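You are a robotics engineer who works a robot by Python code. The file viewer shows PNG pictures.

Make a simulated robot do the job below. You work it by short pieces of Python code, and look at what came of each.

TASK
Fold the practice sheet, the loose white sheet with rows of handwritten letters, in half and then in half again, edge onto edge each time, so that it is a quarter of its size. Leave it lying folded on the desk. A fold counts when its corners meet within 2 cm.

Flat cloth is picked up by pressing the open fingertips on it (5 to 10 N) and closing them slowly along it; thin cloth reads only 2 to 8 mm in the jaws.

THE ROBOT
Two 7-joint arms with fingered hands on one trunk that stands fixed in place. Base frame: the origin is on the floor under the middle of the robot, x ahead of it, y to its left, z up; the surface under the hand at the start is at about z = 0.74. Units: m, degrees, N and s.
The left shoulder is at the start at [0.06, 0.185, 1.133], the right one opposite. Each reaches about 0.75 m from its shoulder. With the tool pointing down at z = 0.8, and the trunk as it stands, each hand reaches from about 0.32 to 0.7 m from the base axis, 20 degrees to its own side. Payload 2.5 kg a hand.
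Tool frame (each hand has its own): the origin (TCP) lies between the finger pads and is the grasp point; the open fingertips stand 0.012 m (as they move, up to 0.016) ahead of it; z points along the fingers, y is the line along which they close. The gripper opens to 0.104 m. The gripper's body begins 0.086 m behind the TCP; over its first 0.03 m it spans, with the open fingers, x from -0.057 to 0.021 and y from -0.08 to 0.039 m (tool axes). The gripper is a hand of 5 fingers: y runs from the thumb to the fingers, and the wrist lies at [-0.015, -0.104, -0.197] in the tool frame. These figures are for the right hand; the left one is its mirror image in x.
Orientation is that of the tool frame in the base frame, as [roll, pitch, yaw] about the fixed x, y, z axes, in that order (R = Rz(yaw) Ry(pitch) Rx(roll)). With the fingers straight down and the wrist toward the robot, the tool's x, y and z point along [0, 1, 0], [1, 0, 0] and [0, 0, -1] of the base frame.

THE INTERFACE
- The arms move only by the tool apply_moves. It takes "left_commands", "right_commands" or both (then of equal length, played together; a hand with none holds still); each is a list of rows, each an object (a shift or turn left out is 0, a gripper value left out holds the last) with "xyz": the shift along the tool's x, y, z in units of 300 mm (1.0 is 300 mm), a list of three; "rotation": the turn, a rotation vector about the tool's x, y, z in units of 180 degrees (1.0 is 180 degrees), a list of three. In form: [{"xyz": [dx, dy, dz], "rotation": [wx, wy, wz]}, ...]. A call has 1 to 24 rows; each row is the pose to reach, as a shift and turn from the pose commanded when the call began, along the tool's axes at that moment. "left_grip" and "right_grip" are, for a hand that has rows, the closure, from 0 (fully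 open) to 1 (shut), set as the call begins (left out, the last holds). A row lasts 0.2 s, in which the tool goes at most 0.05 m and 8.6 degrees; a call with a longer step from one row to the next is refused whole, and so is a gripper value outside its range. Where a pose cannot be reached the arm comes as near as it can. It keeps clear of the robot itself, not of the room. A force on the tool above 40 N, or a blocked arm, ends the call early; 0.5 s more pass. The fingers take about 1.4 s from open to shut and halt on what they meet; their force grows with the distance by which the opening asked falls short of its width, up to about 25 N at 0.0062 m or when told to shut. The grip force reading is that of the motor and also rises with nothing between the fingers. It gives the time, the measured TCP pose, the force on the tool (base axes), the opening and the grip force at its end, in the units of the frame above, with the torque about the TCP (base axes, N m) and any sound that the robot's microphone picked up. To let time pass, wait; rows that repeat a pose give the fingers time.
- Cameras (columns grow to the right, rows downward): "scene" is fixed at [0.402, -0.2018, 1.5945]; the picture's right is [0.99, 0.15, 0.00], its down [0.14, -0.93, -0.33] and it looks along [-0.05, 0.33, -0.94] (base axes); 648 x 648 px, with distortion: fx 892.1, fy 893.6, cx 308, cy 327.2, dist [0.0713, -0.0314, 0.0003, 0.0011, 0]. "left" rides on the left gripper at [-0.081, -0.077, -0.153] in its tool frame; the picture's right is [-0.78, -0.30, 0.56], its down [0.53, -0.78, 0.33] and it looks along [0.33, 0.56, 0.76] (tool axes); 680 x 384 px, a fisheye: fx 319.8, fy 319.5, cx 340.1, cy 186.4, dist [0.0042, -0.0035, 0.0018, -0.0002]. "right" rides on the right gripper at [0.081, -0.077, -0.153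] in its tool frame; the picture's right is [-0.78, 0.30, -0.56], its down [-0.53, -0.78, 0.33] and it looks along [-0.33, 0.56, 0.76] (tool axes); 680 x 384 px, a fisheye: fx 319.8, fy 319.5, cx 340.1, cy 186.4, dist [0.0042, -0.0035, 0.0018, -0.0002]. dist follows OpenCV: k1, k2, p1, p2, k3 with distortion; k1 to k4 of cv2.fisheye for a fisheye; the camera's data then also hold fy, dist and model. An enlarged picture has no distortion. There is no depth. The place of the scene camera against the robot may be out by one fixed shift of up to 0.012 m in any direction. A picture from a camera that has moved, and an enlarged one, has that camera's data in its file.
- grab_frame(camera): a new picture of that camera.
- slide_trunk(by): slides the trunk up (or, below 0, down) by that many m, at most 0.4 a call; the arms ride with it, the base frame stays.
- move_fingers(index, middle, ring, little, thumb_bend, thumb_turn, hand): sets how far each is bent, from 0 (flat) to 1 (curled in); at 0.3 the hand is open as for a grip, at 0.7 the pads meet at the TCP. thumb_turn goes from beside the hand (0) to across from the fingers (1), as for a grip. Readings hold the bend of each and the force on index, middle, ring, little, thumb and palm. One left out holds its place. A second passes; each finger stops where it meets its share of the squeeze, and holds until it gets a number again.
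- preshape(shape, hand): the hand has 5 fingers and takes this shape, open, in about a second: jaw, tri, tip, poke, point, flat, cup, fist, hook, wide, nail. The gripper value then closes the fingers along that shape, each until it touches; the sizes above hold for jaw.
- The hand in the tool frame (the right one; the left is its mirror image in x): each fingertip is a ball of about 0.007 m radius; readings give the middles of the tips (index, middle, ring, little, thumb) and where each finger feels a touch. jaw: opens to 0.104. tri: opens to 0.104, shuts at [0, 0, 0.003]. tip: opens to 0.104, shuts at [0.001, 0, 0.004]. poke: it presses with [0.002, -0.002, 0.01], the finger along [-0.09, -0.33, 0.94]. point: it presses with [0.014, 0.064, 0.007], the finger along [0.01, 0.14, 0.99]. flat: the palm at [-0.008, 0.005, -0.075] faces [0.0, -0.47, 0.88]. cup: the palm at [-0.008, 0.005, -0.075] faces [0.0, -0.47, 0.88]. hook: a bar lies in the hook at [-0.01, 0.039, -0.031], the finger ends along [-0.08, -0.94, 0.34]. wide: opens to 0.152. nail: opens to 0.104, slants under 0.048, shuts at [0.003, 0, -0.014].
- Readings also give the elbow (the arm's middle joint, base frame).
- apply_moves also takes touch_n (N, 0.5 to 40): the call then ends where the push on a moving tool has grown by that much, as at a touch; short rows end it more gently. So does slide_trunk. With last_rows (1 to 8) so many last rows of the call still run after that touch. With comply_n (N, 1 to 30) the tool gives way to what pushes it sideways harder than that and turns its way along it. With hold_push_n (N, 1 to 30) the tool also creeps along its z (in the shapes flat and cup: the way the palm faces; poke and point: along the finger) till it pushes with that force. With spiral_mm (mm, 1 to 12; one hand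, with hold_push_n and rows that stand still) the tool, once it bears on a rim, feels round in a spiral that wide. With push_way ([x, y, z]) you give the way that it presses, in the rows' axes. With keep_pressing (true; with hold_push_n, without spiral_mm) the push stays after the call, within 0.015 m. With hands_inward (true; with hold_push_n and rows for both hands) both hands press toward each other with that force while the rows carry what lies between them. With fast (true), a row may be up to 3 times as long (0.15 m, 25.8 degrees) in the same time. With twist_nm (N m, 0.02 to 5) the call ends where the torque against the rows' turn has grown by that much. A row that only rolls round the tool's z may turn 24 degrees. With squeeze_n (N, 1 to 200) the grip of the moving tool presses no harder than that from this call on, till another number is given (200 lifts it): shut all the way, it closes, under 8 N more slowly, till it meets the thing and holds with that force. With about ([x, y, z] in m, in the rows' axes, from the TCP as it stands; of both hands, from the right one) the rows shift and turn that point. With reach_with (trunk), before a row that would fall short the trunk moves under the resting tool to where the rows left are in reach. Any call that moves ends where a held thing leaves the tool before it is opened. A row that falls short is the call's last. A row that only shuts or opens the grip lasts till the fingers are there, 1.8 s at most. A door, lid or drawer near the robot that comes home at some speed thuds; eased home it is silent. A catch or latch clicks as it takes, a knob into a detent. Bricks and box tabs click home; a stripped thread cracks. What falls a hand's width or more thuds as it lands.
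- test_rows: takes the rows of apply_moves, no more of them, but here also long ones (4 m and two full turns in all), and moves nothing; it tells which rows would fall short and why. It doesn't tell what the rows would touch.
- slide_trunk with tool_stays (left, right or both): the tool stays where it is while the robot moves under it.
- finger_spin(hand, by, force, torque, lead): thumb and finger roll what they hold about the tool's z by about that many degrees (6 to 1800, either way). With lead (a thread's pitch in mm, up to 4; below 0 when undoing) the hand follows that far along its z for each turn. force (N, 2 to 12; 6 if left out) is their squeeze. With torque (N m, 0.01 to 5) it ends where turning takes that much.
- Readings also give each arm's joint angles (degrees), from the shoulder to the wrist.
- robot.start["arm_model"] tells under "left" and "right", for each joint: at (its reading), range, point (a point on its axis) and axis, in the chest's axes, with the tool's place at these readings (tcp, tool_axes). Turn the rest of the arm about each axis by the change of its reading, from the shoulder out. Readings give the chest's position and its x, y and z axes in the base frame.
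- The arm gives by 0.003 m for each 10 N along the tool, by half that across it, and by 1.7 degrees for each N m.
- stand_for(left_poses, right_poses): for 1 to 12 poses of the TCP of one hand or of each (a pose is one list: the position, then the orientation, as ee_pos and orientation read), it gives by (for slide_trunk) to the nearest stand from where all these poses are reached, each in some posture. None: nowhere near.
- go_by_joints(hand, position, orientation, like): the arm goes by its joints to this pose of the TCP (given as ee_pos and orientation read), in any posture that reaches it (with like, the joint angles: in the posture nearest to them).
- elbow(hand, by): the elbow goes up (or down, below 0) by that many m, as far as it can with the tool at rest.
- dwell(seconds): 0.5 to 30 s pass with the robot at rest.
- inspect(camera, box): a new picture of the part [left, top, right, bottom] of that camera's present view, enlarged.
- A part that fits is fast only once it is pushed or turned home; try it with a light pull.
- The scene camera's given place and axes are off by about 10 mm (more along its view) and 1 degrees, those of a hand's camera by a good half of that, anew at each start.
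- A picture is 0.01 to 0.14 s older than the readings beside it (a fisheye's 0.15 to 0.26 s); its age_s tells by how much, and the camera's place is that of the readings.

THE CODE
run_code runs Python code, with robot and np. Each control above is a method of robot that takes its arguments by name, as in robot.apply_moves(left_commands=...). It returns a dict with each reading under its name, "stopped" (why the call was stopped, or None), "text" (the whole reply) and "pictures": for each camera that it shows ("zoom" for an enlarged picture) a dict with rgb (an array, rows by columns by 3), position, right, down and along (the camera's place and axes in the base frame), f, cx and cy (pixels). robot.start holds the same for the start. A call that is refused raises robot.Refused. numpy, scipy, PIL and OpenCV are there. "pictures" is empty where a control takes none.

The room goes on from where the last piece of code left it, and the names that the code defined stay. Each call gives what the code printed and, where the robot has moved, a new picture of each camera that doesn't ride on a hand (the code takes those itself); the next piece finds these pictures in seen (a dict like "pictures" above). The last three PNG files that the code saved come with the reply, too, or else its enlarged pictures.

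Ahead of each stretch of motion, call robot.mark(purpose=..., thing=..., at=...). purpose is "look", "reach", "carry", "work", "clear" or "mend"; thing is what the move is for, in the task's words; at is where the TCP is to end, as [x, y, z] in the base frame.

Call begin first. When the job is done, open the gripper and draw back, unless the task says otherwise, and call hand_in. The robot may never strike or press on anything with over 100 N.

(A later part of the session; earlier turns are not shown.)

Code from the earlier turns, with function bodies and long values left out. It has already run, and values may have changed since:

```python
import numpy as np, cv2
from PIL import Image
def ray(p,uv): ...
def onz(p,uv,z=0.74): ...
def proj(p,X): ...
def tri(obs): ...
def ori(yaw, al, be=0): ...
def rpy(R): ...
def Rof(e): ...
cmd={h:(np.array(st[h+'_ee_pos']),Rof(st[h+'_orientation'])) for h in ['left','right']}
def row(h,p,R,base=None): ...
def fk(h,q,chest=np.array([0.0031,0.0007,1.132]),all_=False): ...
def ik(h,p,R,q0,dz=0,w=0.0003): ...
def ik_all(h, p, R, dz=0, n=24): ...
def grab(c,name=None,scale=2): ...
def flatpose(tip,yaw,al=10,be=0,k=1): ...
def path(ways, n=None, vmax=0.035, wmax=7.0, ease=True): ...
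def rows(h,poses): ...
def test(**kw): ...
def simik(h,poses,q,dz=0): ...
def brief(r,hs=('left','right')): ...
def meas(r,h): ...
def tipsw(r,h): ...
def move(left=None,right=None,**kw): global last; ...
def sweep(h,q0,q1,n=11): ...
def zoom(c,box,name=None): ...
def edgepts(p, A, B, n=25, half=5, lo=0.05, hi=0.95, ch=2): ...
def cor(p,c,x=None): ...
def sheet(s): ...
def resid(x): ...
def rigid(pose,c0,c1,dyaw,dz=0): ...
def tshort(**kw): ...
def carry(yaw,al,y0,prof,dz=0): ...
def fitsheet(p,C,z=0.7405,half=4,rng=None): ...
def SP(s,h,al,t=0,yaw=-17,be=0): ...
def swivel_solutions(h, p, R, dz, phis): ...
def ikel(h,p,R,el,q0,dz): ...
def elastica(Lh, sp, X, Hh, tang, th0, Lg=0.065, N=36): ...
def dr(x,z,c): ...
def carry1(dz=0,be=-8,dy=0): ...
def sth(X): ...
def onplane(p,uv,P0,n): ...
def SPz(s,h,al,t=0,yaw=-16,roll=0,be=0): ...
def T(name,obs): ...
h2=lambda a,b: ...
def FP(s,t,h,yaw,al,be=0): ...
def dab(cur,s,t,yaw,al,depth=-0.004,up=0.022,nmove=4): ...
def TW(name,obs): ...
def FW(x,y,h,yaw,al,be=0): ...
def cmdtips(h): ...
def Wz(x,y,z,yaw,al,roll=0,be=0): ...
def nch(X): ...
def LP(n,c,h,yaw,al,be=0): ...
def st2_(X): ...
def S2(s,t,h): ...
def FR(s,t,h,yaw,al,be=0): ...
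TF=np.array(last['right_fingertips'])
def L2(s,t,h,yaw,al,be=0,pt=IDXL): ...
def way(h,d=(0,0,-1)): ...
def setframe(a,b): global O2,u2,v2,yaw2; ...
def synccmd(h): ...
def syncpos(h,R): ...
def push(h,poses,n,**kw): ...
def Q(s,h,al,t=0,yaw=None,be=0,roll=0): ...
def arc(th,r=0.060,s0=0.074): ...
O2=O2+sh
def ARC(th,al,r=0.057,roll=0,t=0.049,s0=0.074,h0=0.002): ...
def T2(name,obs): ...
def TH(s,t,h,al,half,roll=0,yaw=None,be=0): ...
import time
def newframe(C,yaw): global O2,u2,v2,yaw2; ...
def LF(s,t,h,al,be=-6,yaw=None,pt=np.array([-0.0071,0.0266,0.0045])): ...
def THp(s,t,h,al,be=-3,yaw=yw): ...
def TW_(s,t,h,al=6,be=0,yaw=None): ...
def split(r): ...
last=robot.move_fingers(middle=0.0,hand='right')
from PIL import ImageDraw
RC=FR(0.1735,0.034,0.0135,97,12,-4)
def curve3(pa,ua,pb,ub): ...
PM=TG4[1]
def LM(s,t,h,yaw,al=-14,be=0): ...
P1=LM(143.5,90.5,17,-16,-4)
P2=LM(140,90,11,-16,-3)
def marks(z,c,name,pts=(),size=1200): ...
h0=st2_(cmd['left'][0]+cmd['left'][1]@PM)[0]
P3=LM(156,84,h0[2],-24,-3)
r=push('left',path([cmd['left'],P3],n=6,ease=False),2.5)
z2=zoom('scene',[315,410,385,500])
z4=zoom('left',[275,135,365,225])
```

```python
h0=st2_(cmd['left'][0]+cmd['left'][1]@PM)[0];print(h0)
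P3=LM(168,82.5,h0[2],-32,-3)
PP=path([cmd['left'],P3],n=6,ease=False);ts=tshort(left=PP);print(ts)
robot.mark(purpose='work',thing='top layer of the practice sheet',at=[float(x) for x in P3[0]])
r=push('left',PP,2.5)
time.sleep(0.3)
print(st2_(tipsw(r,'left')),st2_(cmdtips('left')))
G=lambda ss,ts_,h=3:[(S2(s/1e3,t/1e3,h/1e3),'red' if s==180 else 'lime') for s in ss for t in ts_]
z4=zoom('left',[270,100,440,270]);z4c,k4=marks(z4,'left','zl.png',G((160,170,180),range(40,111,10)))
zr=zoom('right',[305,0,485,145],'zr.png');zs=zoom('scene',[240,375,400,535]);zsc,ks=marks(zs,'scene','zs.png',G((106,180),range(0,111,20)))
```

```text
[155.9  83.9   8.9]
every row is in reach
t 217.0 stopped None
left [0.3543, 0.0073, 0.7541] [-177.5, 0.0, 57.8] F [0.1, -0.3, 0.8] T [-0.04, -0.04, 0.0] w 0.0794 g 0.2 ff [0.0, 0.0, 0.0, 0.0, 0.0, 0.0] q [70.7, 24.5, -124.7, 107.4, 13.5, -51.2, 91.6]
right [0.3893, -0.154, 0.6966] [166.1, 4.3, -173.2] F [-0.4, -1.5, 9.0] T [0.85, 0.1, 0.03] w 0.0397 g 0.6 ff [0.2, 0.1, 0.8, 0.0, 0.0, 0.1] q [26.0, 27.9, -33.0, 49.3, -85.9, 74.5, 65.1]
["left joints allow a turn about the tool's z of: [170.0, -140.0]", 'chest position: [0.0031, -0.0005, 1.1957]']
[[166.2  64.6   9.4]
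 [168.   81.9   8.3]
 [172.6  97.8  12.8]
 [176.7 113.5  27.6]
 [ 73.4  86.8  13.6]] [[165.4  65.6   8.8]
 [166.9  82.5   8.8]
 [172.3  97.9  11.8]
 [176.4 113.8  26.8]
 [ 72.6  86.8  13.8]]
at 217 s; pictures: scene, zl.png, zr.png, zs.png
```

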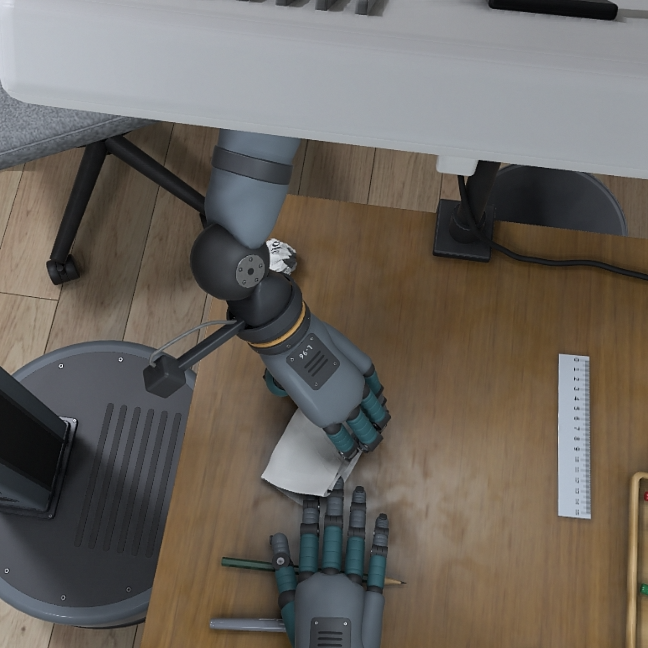

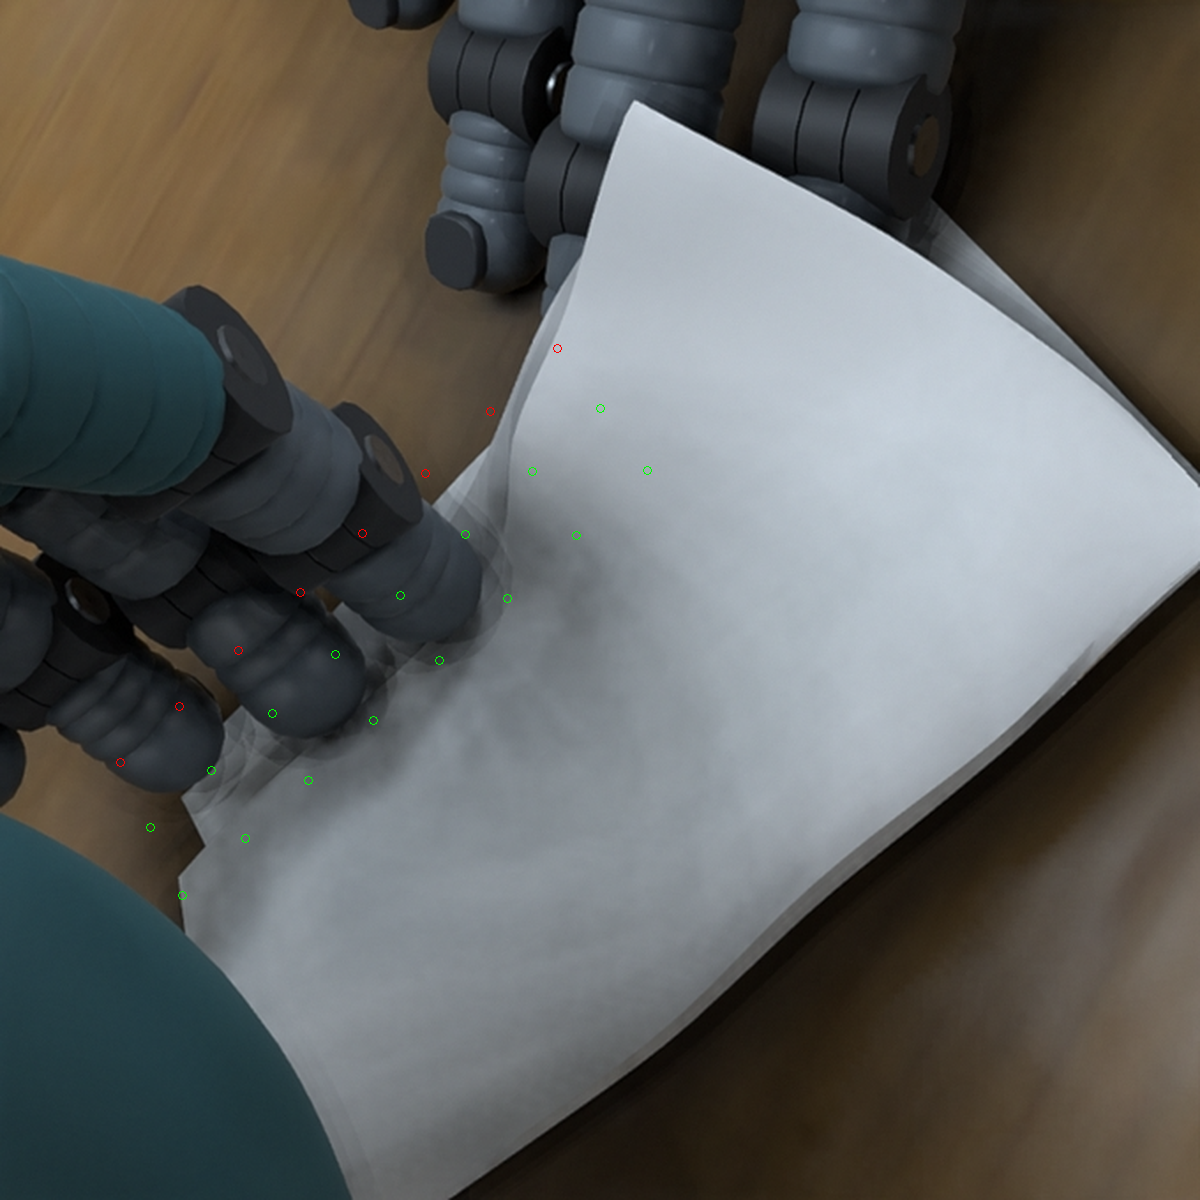

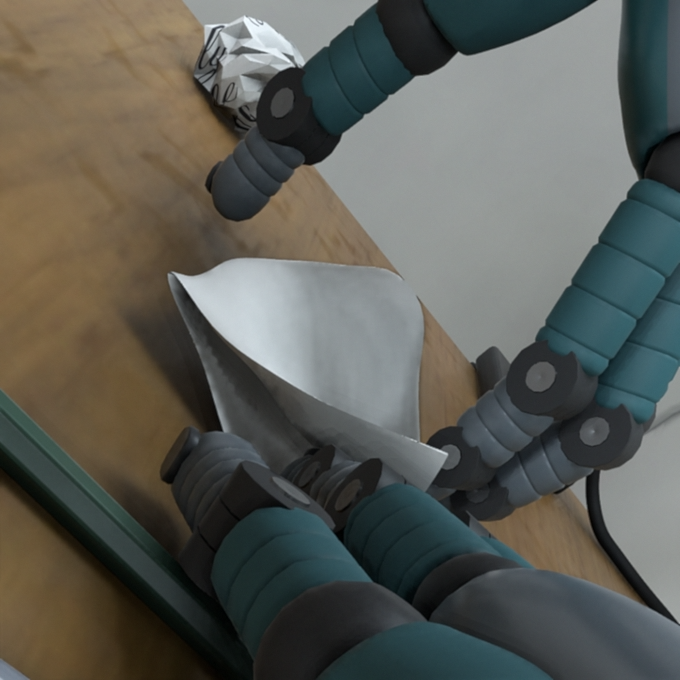

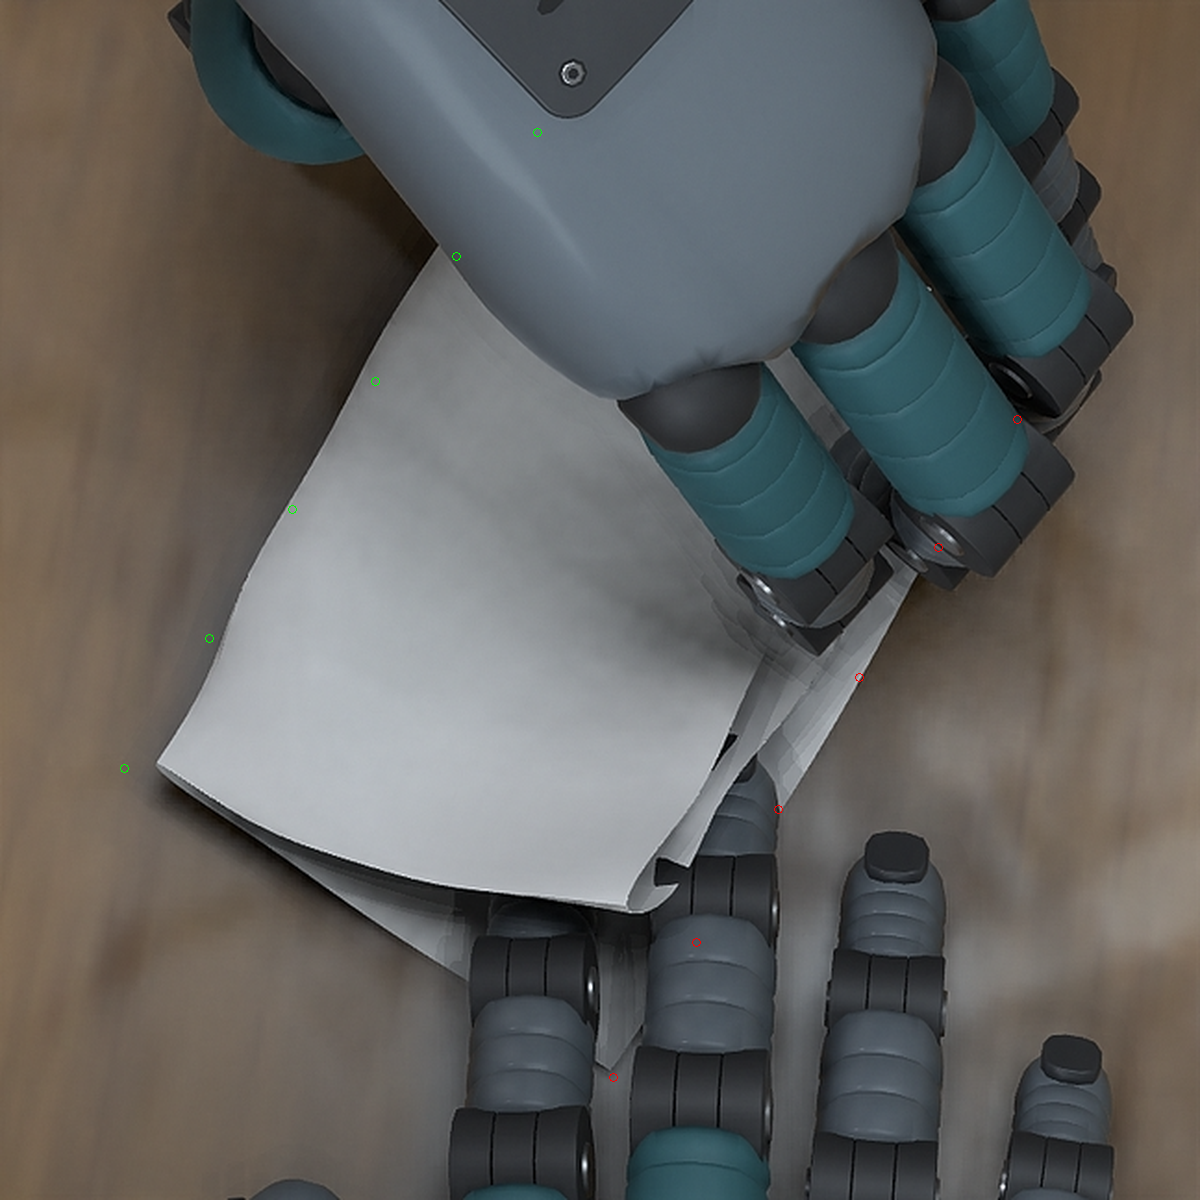

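```python
h0=st2_(cmd['left'][0]+cmd['left'][1]@PM)[0];print(h0)
P3=LM(174,82,h0[2]-0.5,-24,-3)
PP=path([cmd['left'],P3],n=4,ease=False)+[P3]*2;ts=tshort(left=PP);print(ts)
robot.mark(purpose='work',thing='lower half of the practice sheet',at=[float(x) for x in P3[0]])
r=push('left',PP,6,keep_pressing=True)
time.sleep(0.4)
print(st2_(tipsw(r,'left')),st2_(cmdtips('left')))
z4=zoom('left',[270,100,470,300]);z4c,k4=marks(z4,'left','zl.png',G((160,170,180),range(40,111,10)))
zr=zoom('right',[305,0,485,145],'zr.png');zs=zoom('scene',[240,375,400,535]);zsc,ks=marks(zs,'scene','zs.png',G((106,180),range(0,111,20)))
```

```text
[168.4  82.5   8.4]
every row is in reach
t 218.7 stopped None
left [0.3569, -0.0017, 0.7542] [-177.8, 0.1, 66.1] F [-3.0, 2.3, 7.5] T [-0.04, -0.3, 0.06] w 0.0802 g 0.1 ff [0.1, 0.0, 0.1, 0.1, 0.0, 0.0] q [67.4, 22.2, -121.1, 106.2, 14.3, -58.6, 96.3]
right [0.389, -0.1539, 0.6967] [166.3, 4.5, -173.3] F [1.0, -1.0, 8.1] T [0.87, 0.08, -0.06] w 0.0403 g 0.2 ff [0.1, 0.2, 0.9, 0.0, 0.0, 0.2] q [26.1, 27.8, -33.0, 49.0, -85.9, 74.4, 65.1]
["left joints allow a turn about the tool's z of: [60.0, -120.0]", 'chest position: [0.001, -0.0011, 1.1965]']
[[173.7  63.9   9.7]
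 [172.   81.7   9.6]
 [175.2  97.7  13.1]
 [176.9 113.9  27.8]
 [ 78.6  72.6  13.5]] [[173.4  64.7   5.8]
 [171.4  82.3   5.8]
 [175.4  98.2   9.8]
 [177.3 114.2  24.8]
 [ 78.5  73.   11.8]]
at 219 s; pictures: scene, zl.png, zr.png, zs.png
```

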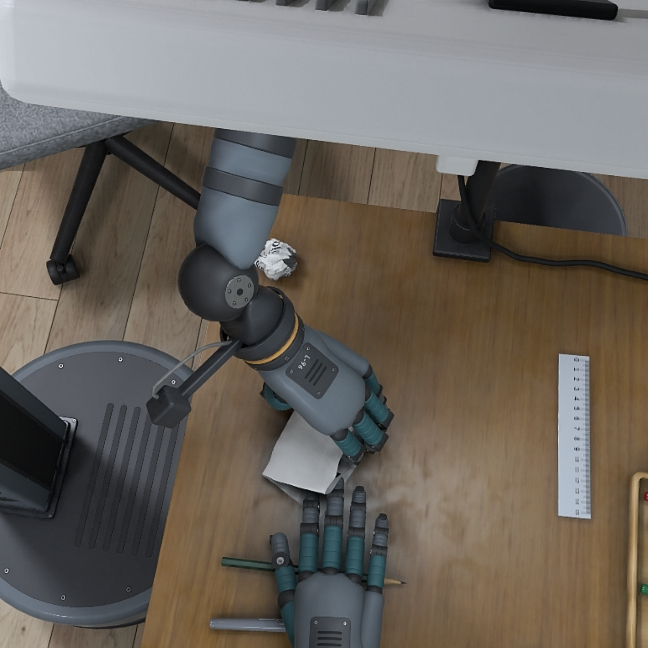

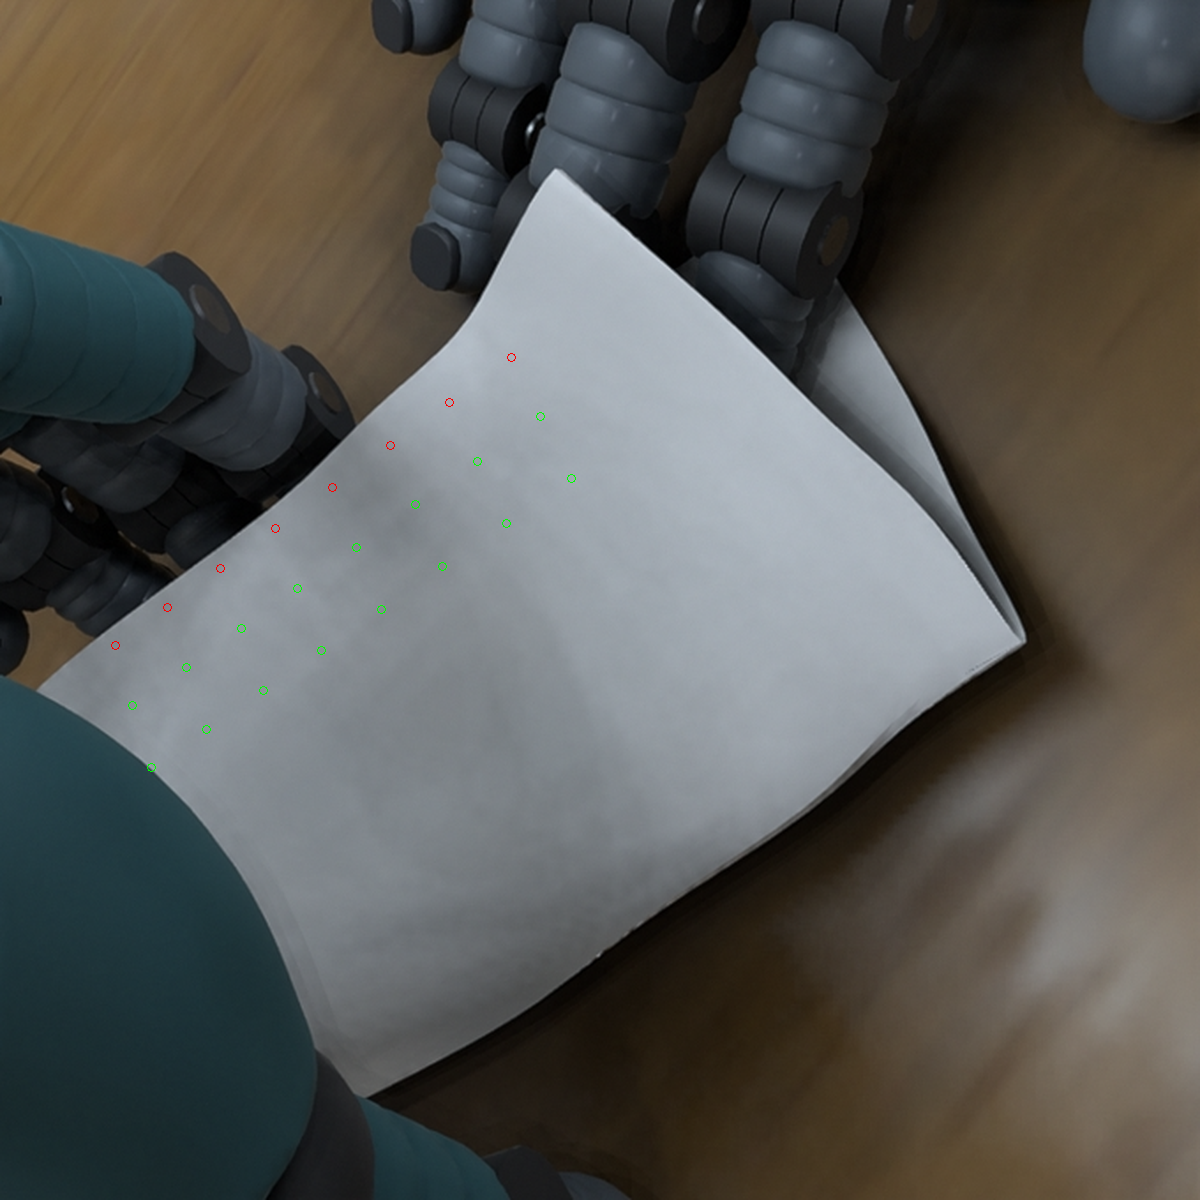

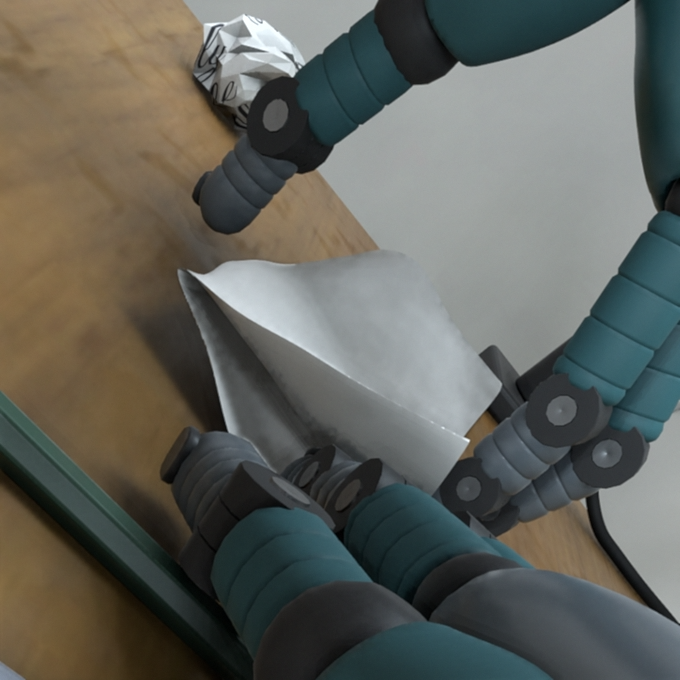

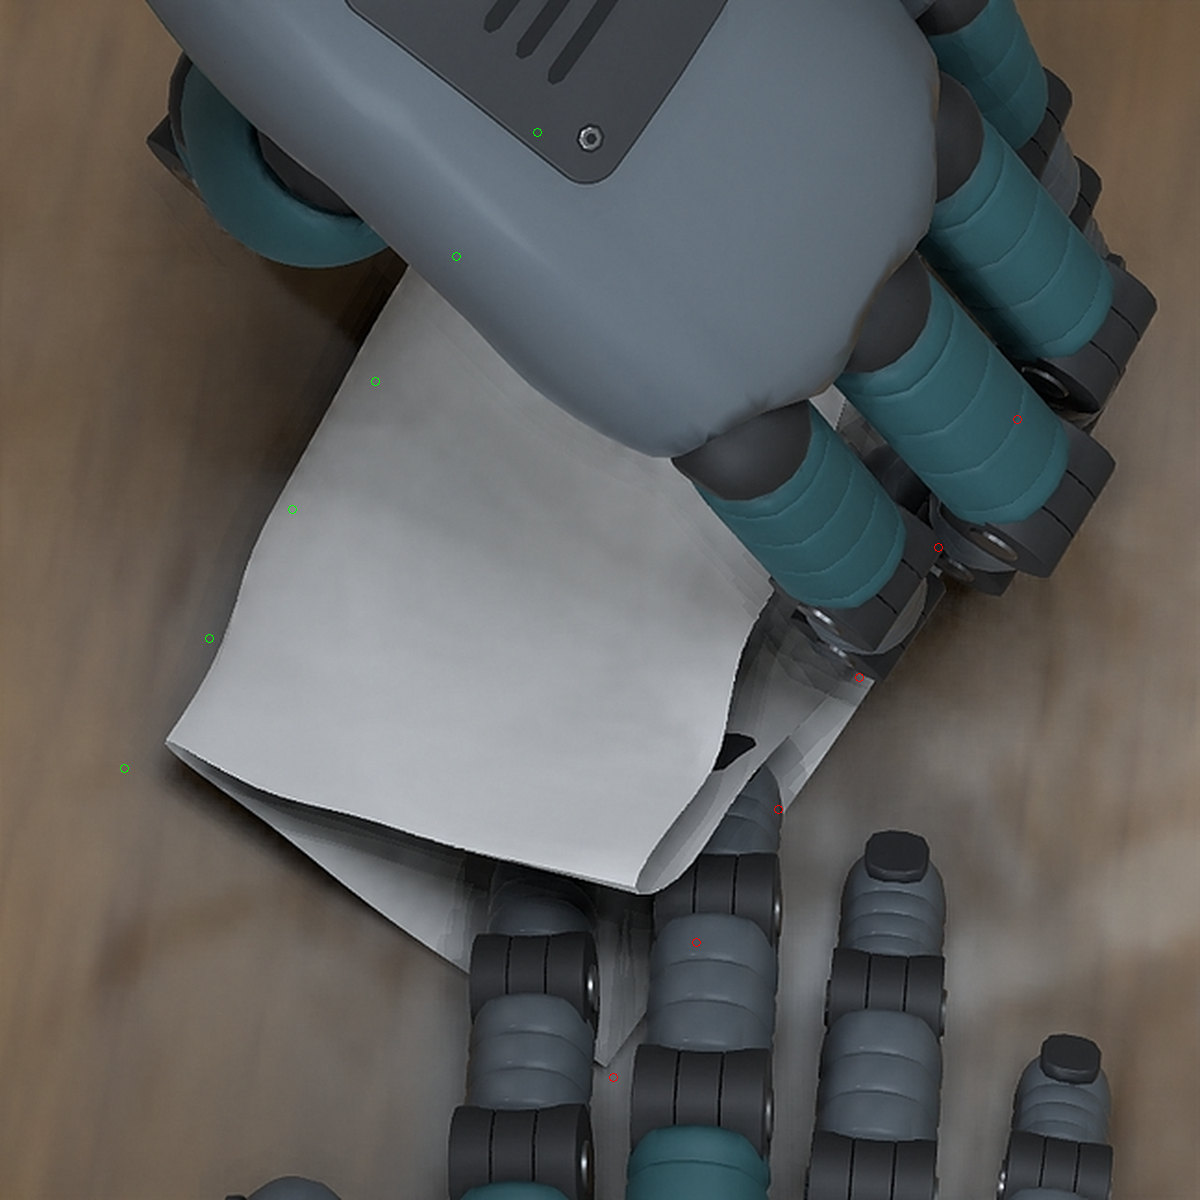

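```python
syncpos('right',RC[1]);print(st2_(cmd['right'][0]+cmd['right'][1]@TF[1]))
W=[cmd['right'],FR(0.174,0.033,0.012,97,12,-4),FR(0.184,0.015,0.016,97,12,-4),FR(0.196,-0.006,0.024,97,12,-4),FR(0.196,-0.004,0.050,97,13,-4)]
PR=[W[1]]+path(W[1:],n=6)
print(tshort(right=PR))
robot.mark(purpose='clear',thing='lower half of the practice sheet',at=[float(x) for x in PR[-1][0]])
r=move(right=PR)
time.sleep(0.5)
print(st2_(tipsw(r,'left')),st2_(tipsw(r,'right')))
zl=zoom('left',[270,100,470,300],'zl.png')
zr=zoom('right',[295,0,475,145],'zr.png');zs=zoom('scene',[240,375,400,535],'zs.png')
```

```text
[[173.3  33.9  -5.1]]
every row is in reach
t 219.9 stopped stopped in row 4 (right hand): the held thing left the tool; the commanded pose is now the measured one
left [0.3574, -0.0017, 0.7549] [-177.7, 0.2, 66.2] F [-0.4, -0.3, 5.6] T [-0.06, -0.24, -0.02] w 0.0827 g 0.1 ff [0.0, 0.0, 0.0, 0.0, 0.0, 0.0] q [67.5, 22.1, -121.0, 106.2, 14.3, -58.5, 96.2]
right [0.3915, -0.167, 0.7105] [168.1, 4.1, -173.0] F [-0.6, 0.3, -0.2] T [0.0, 0.01, 0.0] w 0.039 g 0.1 ff [0.0, 0.0, 0.0, 0.1, 0.0, 0.0] q [25.2, 31.4, -33.3, 55.4, -86.4, 74.8, 69.5]
["right joints allow a turn about the tool's z of: [100.0, -220.0]", 'chest position: [0.003, -0.0009, 1.1955]', 'stopped in row 4 (right hand): the held thing left the tool; the commanded pose is now the measured one']
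[[174.1  64.2  10.3]
 [178.9  82.1   9.7]
 [175.6  98.   13.7]
 [177.3 114.2  28.4]
 [ 79.1  72.7  14.2]] [[165.9   2.   14.9]
 [181.   22.7  13.9]
 [204.4  26.5  17.7]
 [235.1  15.2  27.1]
 [162.7 -49.6  25.8]]
at 220 s; pictures: scene, zl.png, zr.png, zs.png
```

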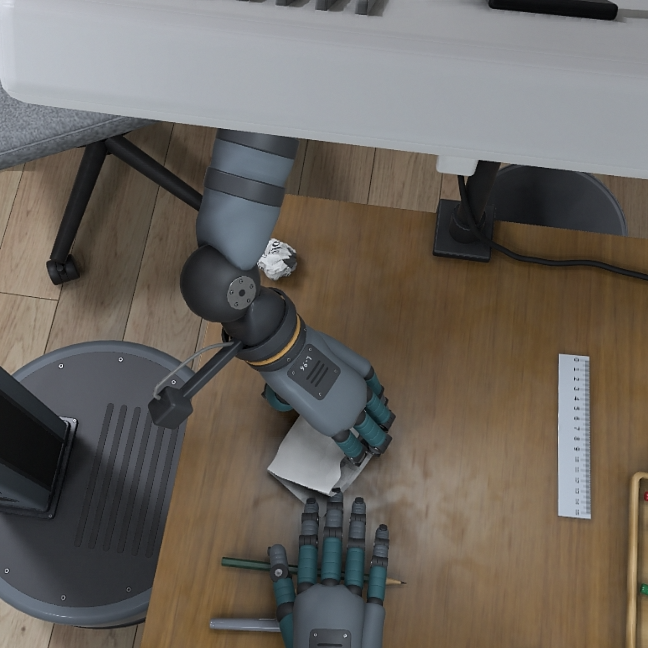

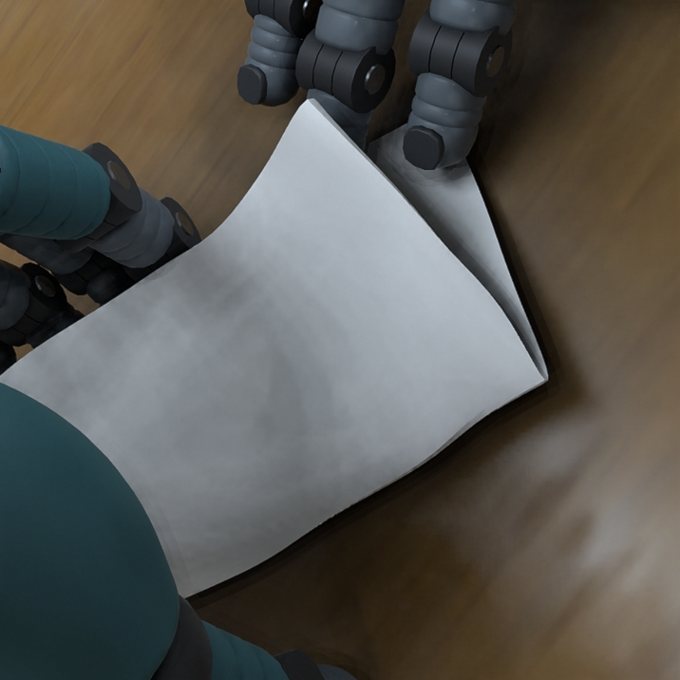

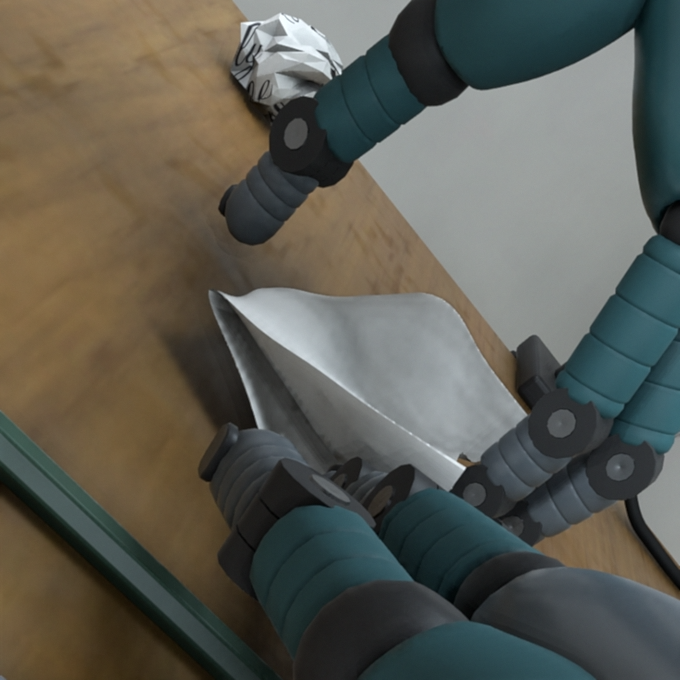

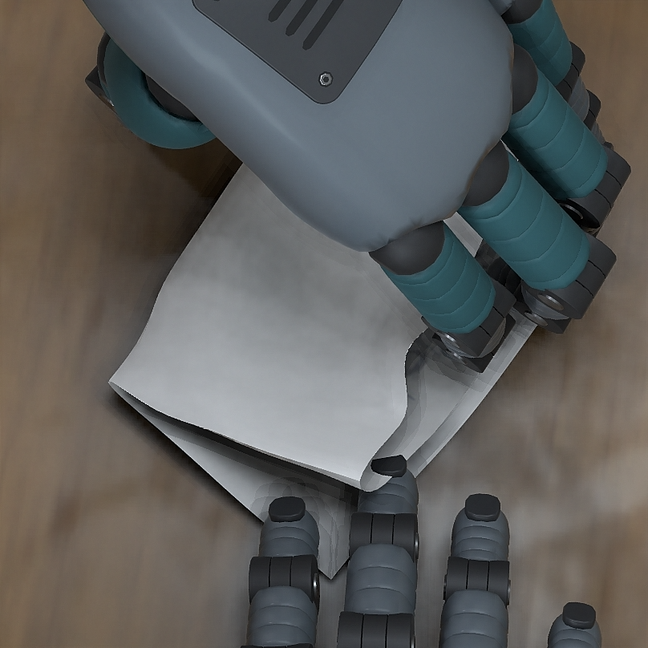

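```python
syncpos('right',RC[1])
W=[cmd['right'],FR(0.190,0.006,0.019,97,12,-4),FR(0.196,-0.004,0.032,97,12,-4),FR(0.193,0.002,0.052,97,13,-4)]
PR=path(W,n=5)
r=move(right=PR)
time.sleep(0.5)
print(st2_(tipsw(r,'left')),st2_(tipsw(r,'right')))
zl=zoom('left',[270,100,470,300],'zl.png')
zr=zoom('right',[315,0,495,145],'zr.png');zs=zoom('scene',[240,375,400,535],'zs.png')
```

```text
t 222.2 stopped None
left [0.3595, -0.0017, 0.7534] [-178.1, 0.1, 66.1] F [1.2, -0.6, 6.1] T [-0.08, -0.31, 0.02] w 0.0808 g 0.0 ff [0.1, 0.0, 0.0, 0.0, 0.0, 0.0] q [67.3, 22.1, -120.9, 106.0, 13.9, -58.7, 96.3]
right [0.3963, -0.1915, 0.7463] [167.1, 4.2, -173.0] F [0.6, -0.1, 0.3] T [0.02, 0.02, 0.03] w 0.039 g 0.1 ff [0.1, 0.0, 0.0, 0.0, 0.1, 0.0] q [25.7, 36.7, -31.6, 60.5, -83.2, 78.9, 72.4]
["right joints allow a turn about the tool's z of: [100.0, -220.0]", 'chest position: [0.0033, -0.0013, 1.1955]']
[[176.1  65.    9.2]
 [176.7  83.2   8.4]
 [177.6  98.8  12.6]
 [179.2 115.   27.3]
 [ 81.   73.6  12.4]] [[180.2 -19.5  52.2]
 [195.2   1.3  51.5]
 [218.7   5.1  55.2]
 [249.5  -6.4  64.1]
 [177.1 -71.2  62.3]]
at 222 s; pictures: scene, zl.png, zr.png, zs.png
```

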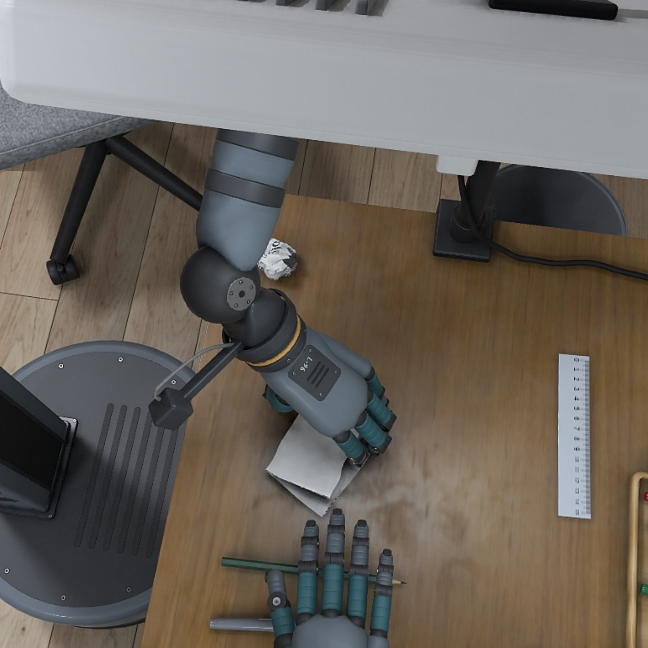

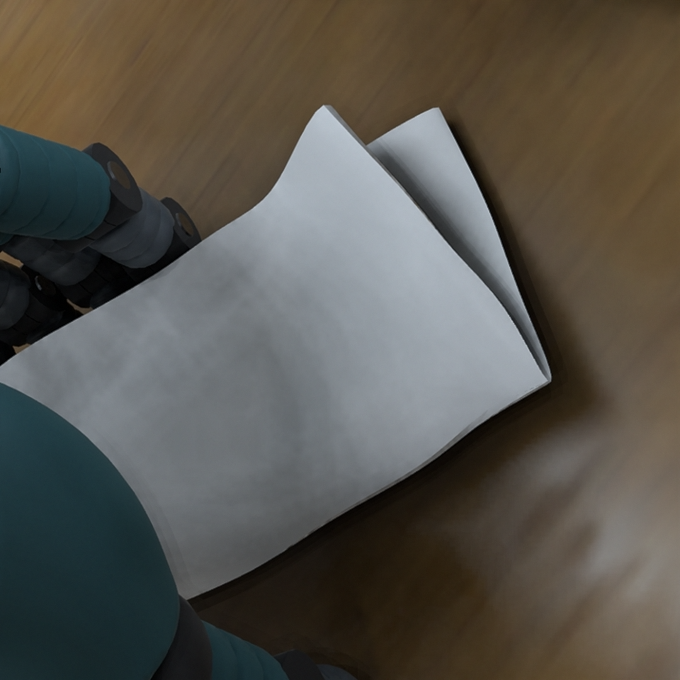

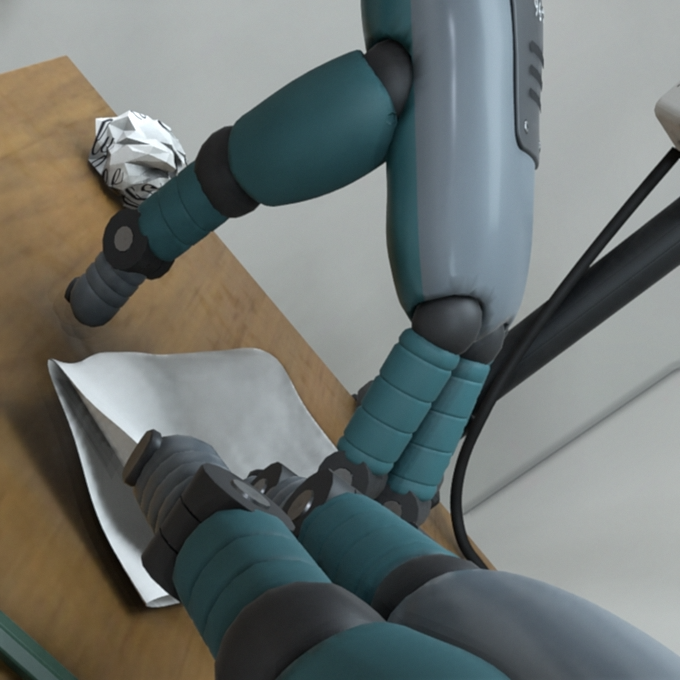

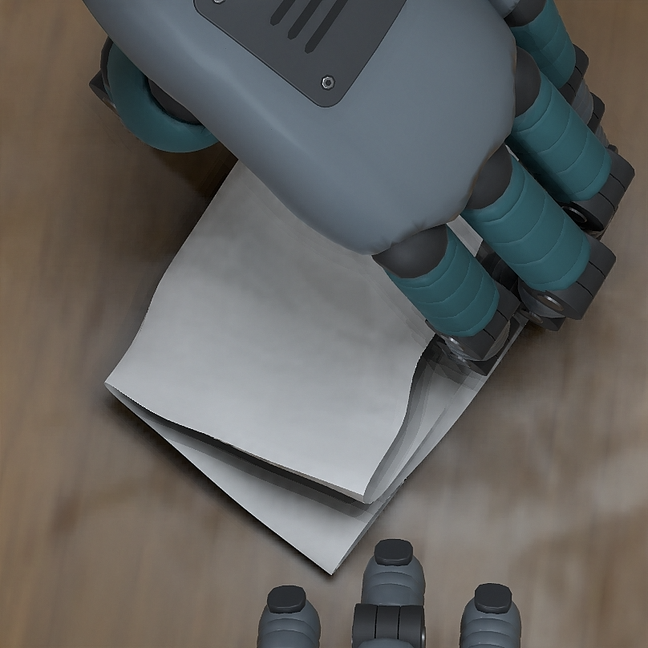

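```python
zrc=cor(zr,'right');zsc=cor(zs,'scene');zlc=cor(zl,'left')
C=T2('BR',[(zsc,(332,575)),(zlc,(438,108)),(zrc,(147,606))])
H=T2('HR',[(zsc,(105,383)),(zlc,(551,380)),(zrc,(50,360))])
T=T2('TR',[(zsc,(366,502)),(zlc,(325,105))])
print(st2_(onz(zsc,np.array([(332,575),(380,515),(405,480),(440,442),(487,380),(522,330)],float),0.7392+0.003)))
print(curve3(zsc,[(366,495),(385,460),(403,420),(415,375),(432,338)],zlc,[(325,105),(295,150),(270,195),(220,230),(170,265),(100,305),(0,365)]))
print(curve3(zsc,[(105,383),(125,355),(145,320),(160,280),(200,215),(238,160)],zlc,[(551,380),(490,418),(430,462),(360,503),(280,553),(190,600)]))
print(curve3(zsc,[(120,392),(160,417),(220,440),(290,470),(366,502)],zlc,[(551,380),(510,315),(470,268),(420,210),(370,150),(325,105)]))
z2=zoom('scene',[315,425,385,515]);z2c,k2=marks(z2,'scene','zs.png',G((170,180,190),range(0,91,10)),size=950)
```

```text
BR [179.5   0.5   6.1] [0.6 1.6 1.2]
HR [111.9   8.5  18.6] [0.6 1.7 1.3]
TR [179.2  16.1  27.5] [0.4 0.4]
[[179.3   1.4   3. ]
 [181.5  19.2   3. ]
 [182.2  29.4   3. ]
 [184.6  41.4   3. ]
 [186.4  60.    3. ]
 [187.3  74.8   3. ]]
[[178.3  18.   27.2   0.1]
 [177.4  27.7  22.9   0. ]
 [175.8  38.5  19.1   0. ]
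 [173.   48.3  23.1   0. ]
 [172.   57.5  24.8   0. ]]
[[111.5   9.4  16.    0.2]
 [111.7  17.7  14.9   0. ]
 [111.1  27.3  14.5   0.1]
 [109.4  36.8  17.6   0. ]
 [109.1  54.9  18.1   0.1]
 [109.5  71.3  17.2   0.1]]
[[120.6   5.3  47.5   0. ]
 [129.2   7.4  32.3   0. ]
 [144.6   9.2  39.2   0. ]
 [161.6  12.   38.6   0. ]
 [179.2  16.1  27.5   0.8]]
at 222 s; pictures: zs.png
```

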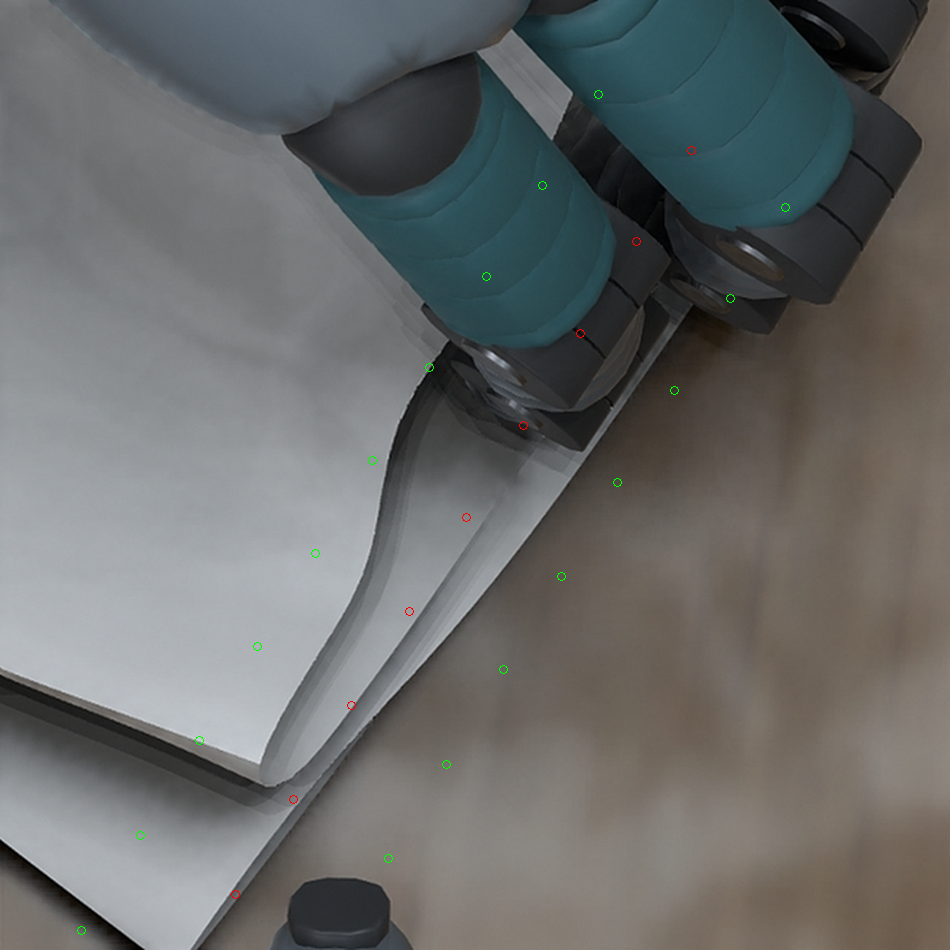

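```python
newframe(C,yaw2-7.0);print(O2,yaw2,st2_(tipsw(last,'left')),st2_(np.array([H,T])))
W=[cmd['right'],FR(0.172,0.024,0.049,99,12,-4),FR(0.161,0.039,0.039,100,12,-4),FR(0.1605,0.040,0.030,100,12,-4)]
PR=path(W,n=5)
W2=[PR[-1],FR(0.163,0.036,0.021,96,12,-4),FR(0.165,0.033,0.013,93.5,12,-4)]
PR2=path(W2,n=4,ease=False)
ts=tshort(right=PR+PR2);print(ts)
if ts.startswith('every'):
    robot.mark(purpose='work',thing='top half of the practice sheet',at=[float(x) for x in PR2[-1][0]])
    r=move(right=PR+PR2)
    time.sleep(0.5)
    print(st2_(tipsw(r,'left')),st2_(tipsw(r,'right')))
    zl=zoom('left',[270,100,470,300],'zl.png')
    zr=zoom('right',[295,0,475,145],'zr.png');zs=zoom('scene',[240,375,400,535],'zs.png')
```

```text
[0.2216 0.003  0.7392] -30.143775489883264 [[168.8  63.6   9.2]
 [167.2  81.7   8.4]
 [166.2  97.3  12.6]
 [165.8 113.6  27.3]
 [ 73.4  60.6  12.4]] [[111.9  -0.2  18.6]
 [177.8  15.5  27.5]]
every row is in reach
t 224.5 stopped None
left [0.3595, -0.0015, 0.7537] [-177.9, 0.2, 66.0] F [0.1, -1.2, 6.2] T [-0.07, -0.27, -0.03] w 0.0805 g 0.1 ff [0.1, 0.0, 0.0, 0.0, 0.0, 0.0] q [67.3, 22.0, -121.0, 105.9, 14.0, -58.7, 96.2]
right [0.3784, -0.1519, 0.7088] [167.9, 4.0, -176.5] F [-0.7, 0.6, 1.0] T [0.11, -0.01, 0.1] w 0.0389 g 0.1 ff [0.0, 0.0, 0.1, 0.0, 0.1, 0.1] q [20.4, 33.1, -33.7, 63.4, -86.0, 69.3, 75.3]
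["right joints allow a turn about the tool's z of: [90.0, -220.0]", 'chest position: [0.0026, -0.0011, 1.1955]']
[[168.7  63.7   9.3]
 [167.1  81.8   8.5]
 [166.2  97.4  12.7]
 [165.9 113.7  27.4]
 [ 73.3  60.9  12.9]] [[151.4  10.7  13.9]
 [165.2  31.7  12.6]
 [188.4  37.   16.3]
 [219.8  27.5  25.6]
 [151.5 -41.5  24.3]]
at 224 s; pictures: scene, zl.png, zr.png, zs.png
```

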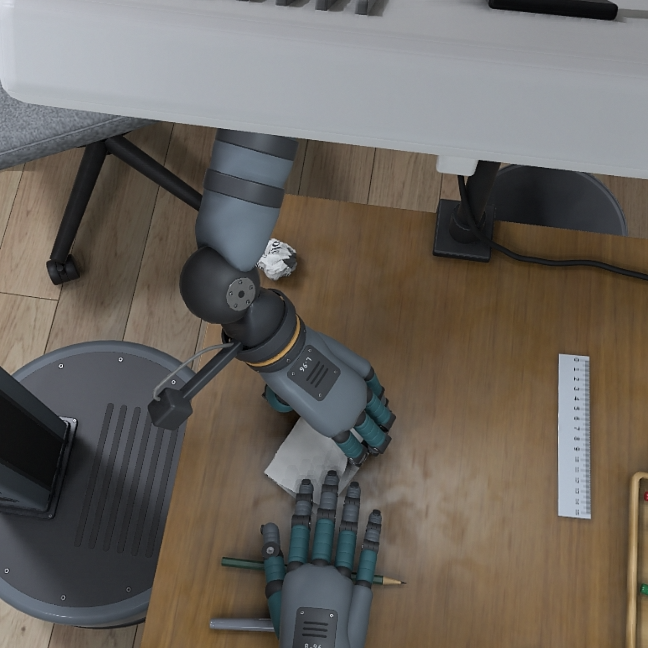

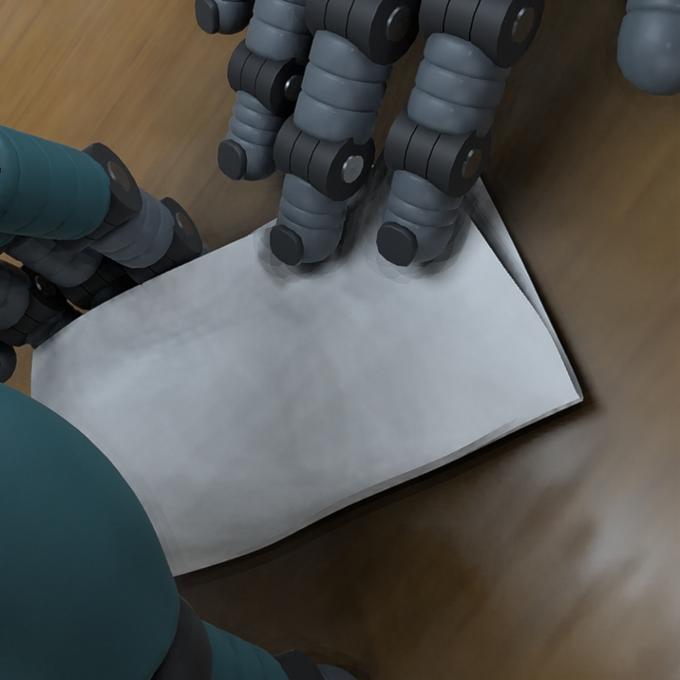

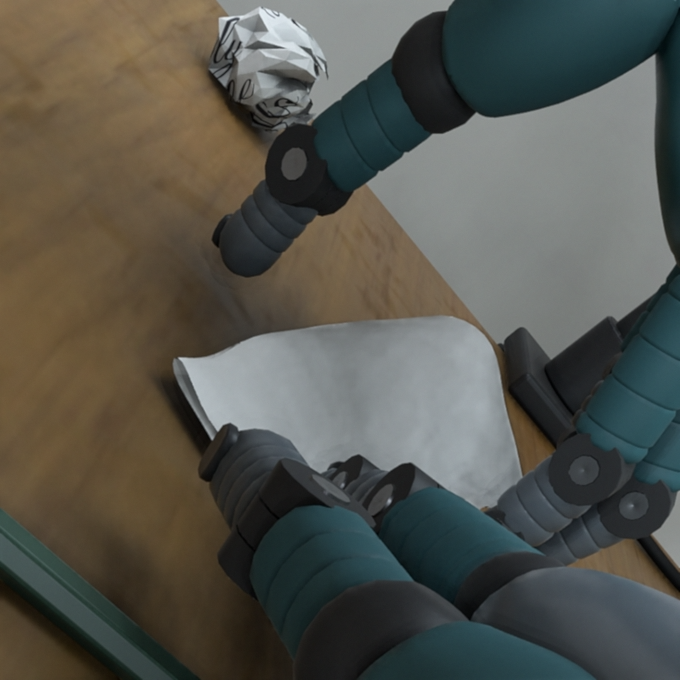

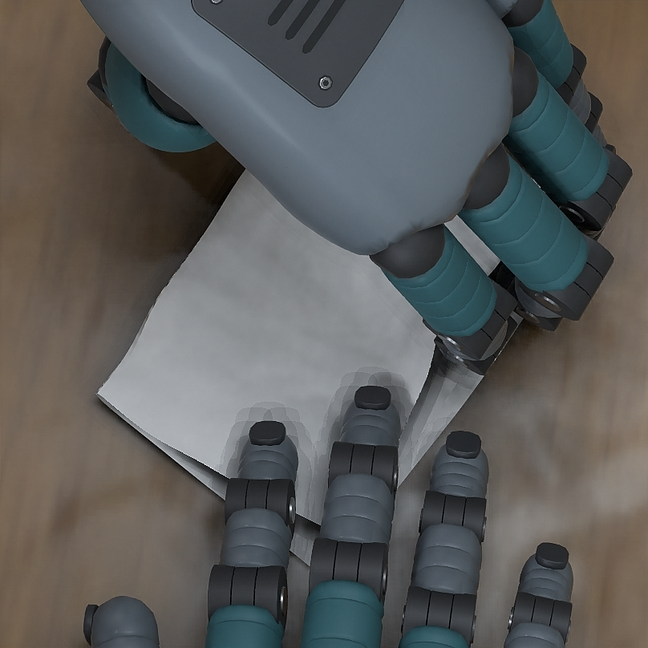

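```python
zrc=cor(zr,'right');zsc=cor(zs,'scene');zlc=cor(zl,'left')
H=T2('HR',[(zsc,(97,397)),(zlc,(583,400)),(zrc,(175,360))])
z2=zoom('scene',[280,445,370,535]);z2c,k2=marks(z2,'scene','zs.png',G((160,170,180),range(0,71,10)),size=1200)
print('L4 left edge',curve3(zrc,[(520,470),(505,410),(498,360),(480,330),(450,316)],zlc,[(33,348),(31,390),(60,440),(110,500),(160,560),(175,577)]))
print('L4 far',curve3(zsc,[(402,440),(418,400),(430,365),(436,340)],zlc,[(270,220),(200,257),(150,280),(100,303),(60,328),(33,348)]))
for z in (0.01,0.02,0.03): print(z,st2_(onz(zlc,np.array([(33,348),(31,390),(100,303),(150,280)],float),0.7392+z)).tolist())
z3=zoom('right',[395,80,465,150],'zr.png')
```

```text
HR [109.7  -1.6   6.2] [0.8 1.2 0.8]
L4 left edge [[157.9  96.8  29.5   0. ]
 [143.4  91.9  35.5   0.1]
 [133.6  84.3  41.9   0.1]
 [125.8  79.9  43.1   0. ]
 [118.7  77.6  39.6   0. ]]
L4 far [[172.3  38.4   9.8   7.2]
 [170.7  44.5  11.5   0.1]
 [168.2  52.1  15.7   0.1]
 [166.   56.9  19.3   0. ]]
0.01 [[174.2, 112.1, 10.0], [163.7, 114.7, 10.0], [175.6, 90.0, 10.0], [174.0, 75.1, 10.0]]
0.02 [[167.1, 103.9, 20.0], [157.2, 106.4, 20.0], [168.4, 83.1, 20.0], [166.9, 69.1, 20.0]]
0.03 [[159.9, 95.7, 30.0], [150.8, 98.0, 30.0], [161.2, 76.2, 30.0], [159.8, 63.0, 30.0]]
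at 224 s; pictures: zs.png, zr.png
```

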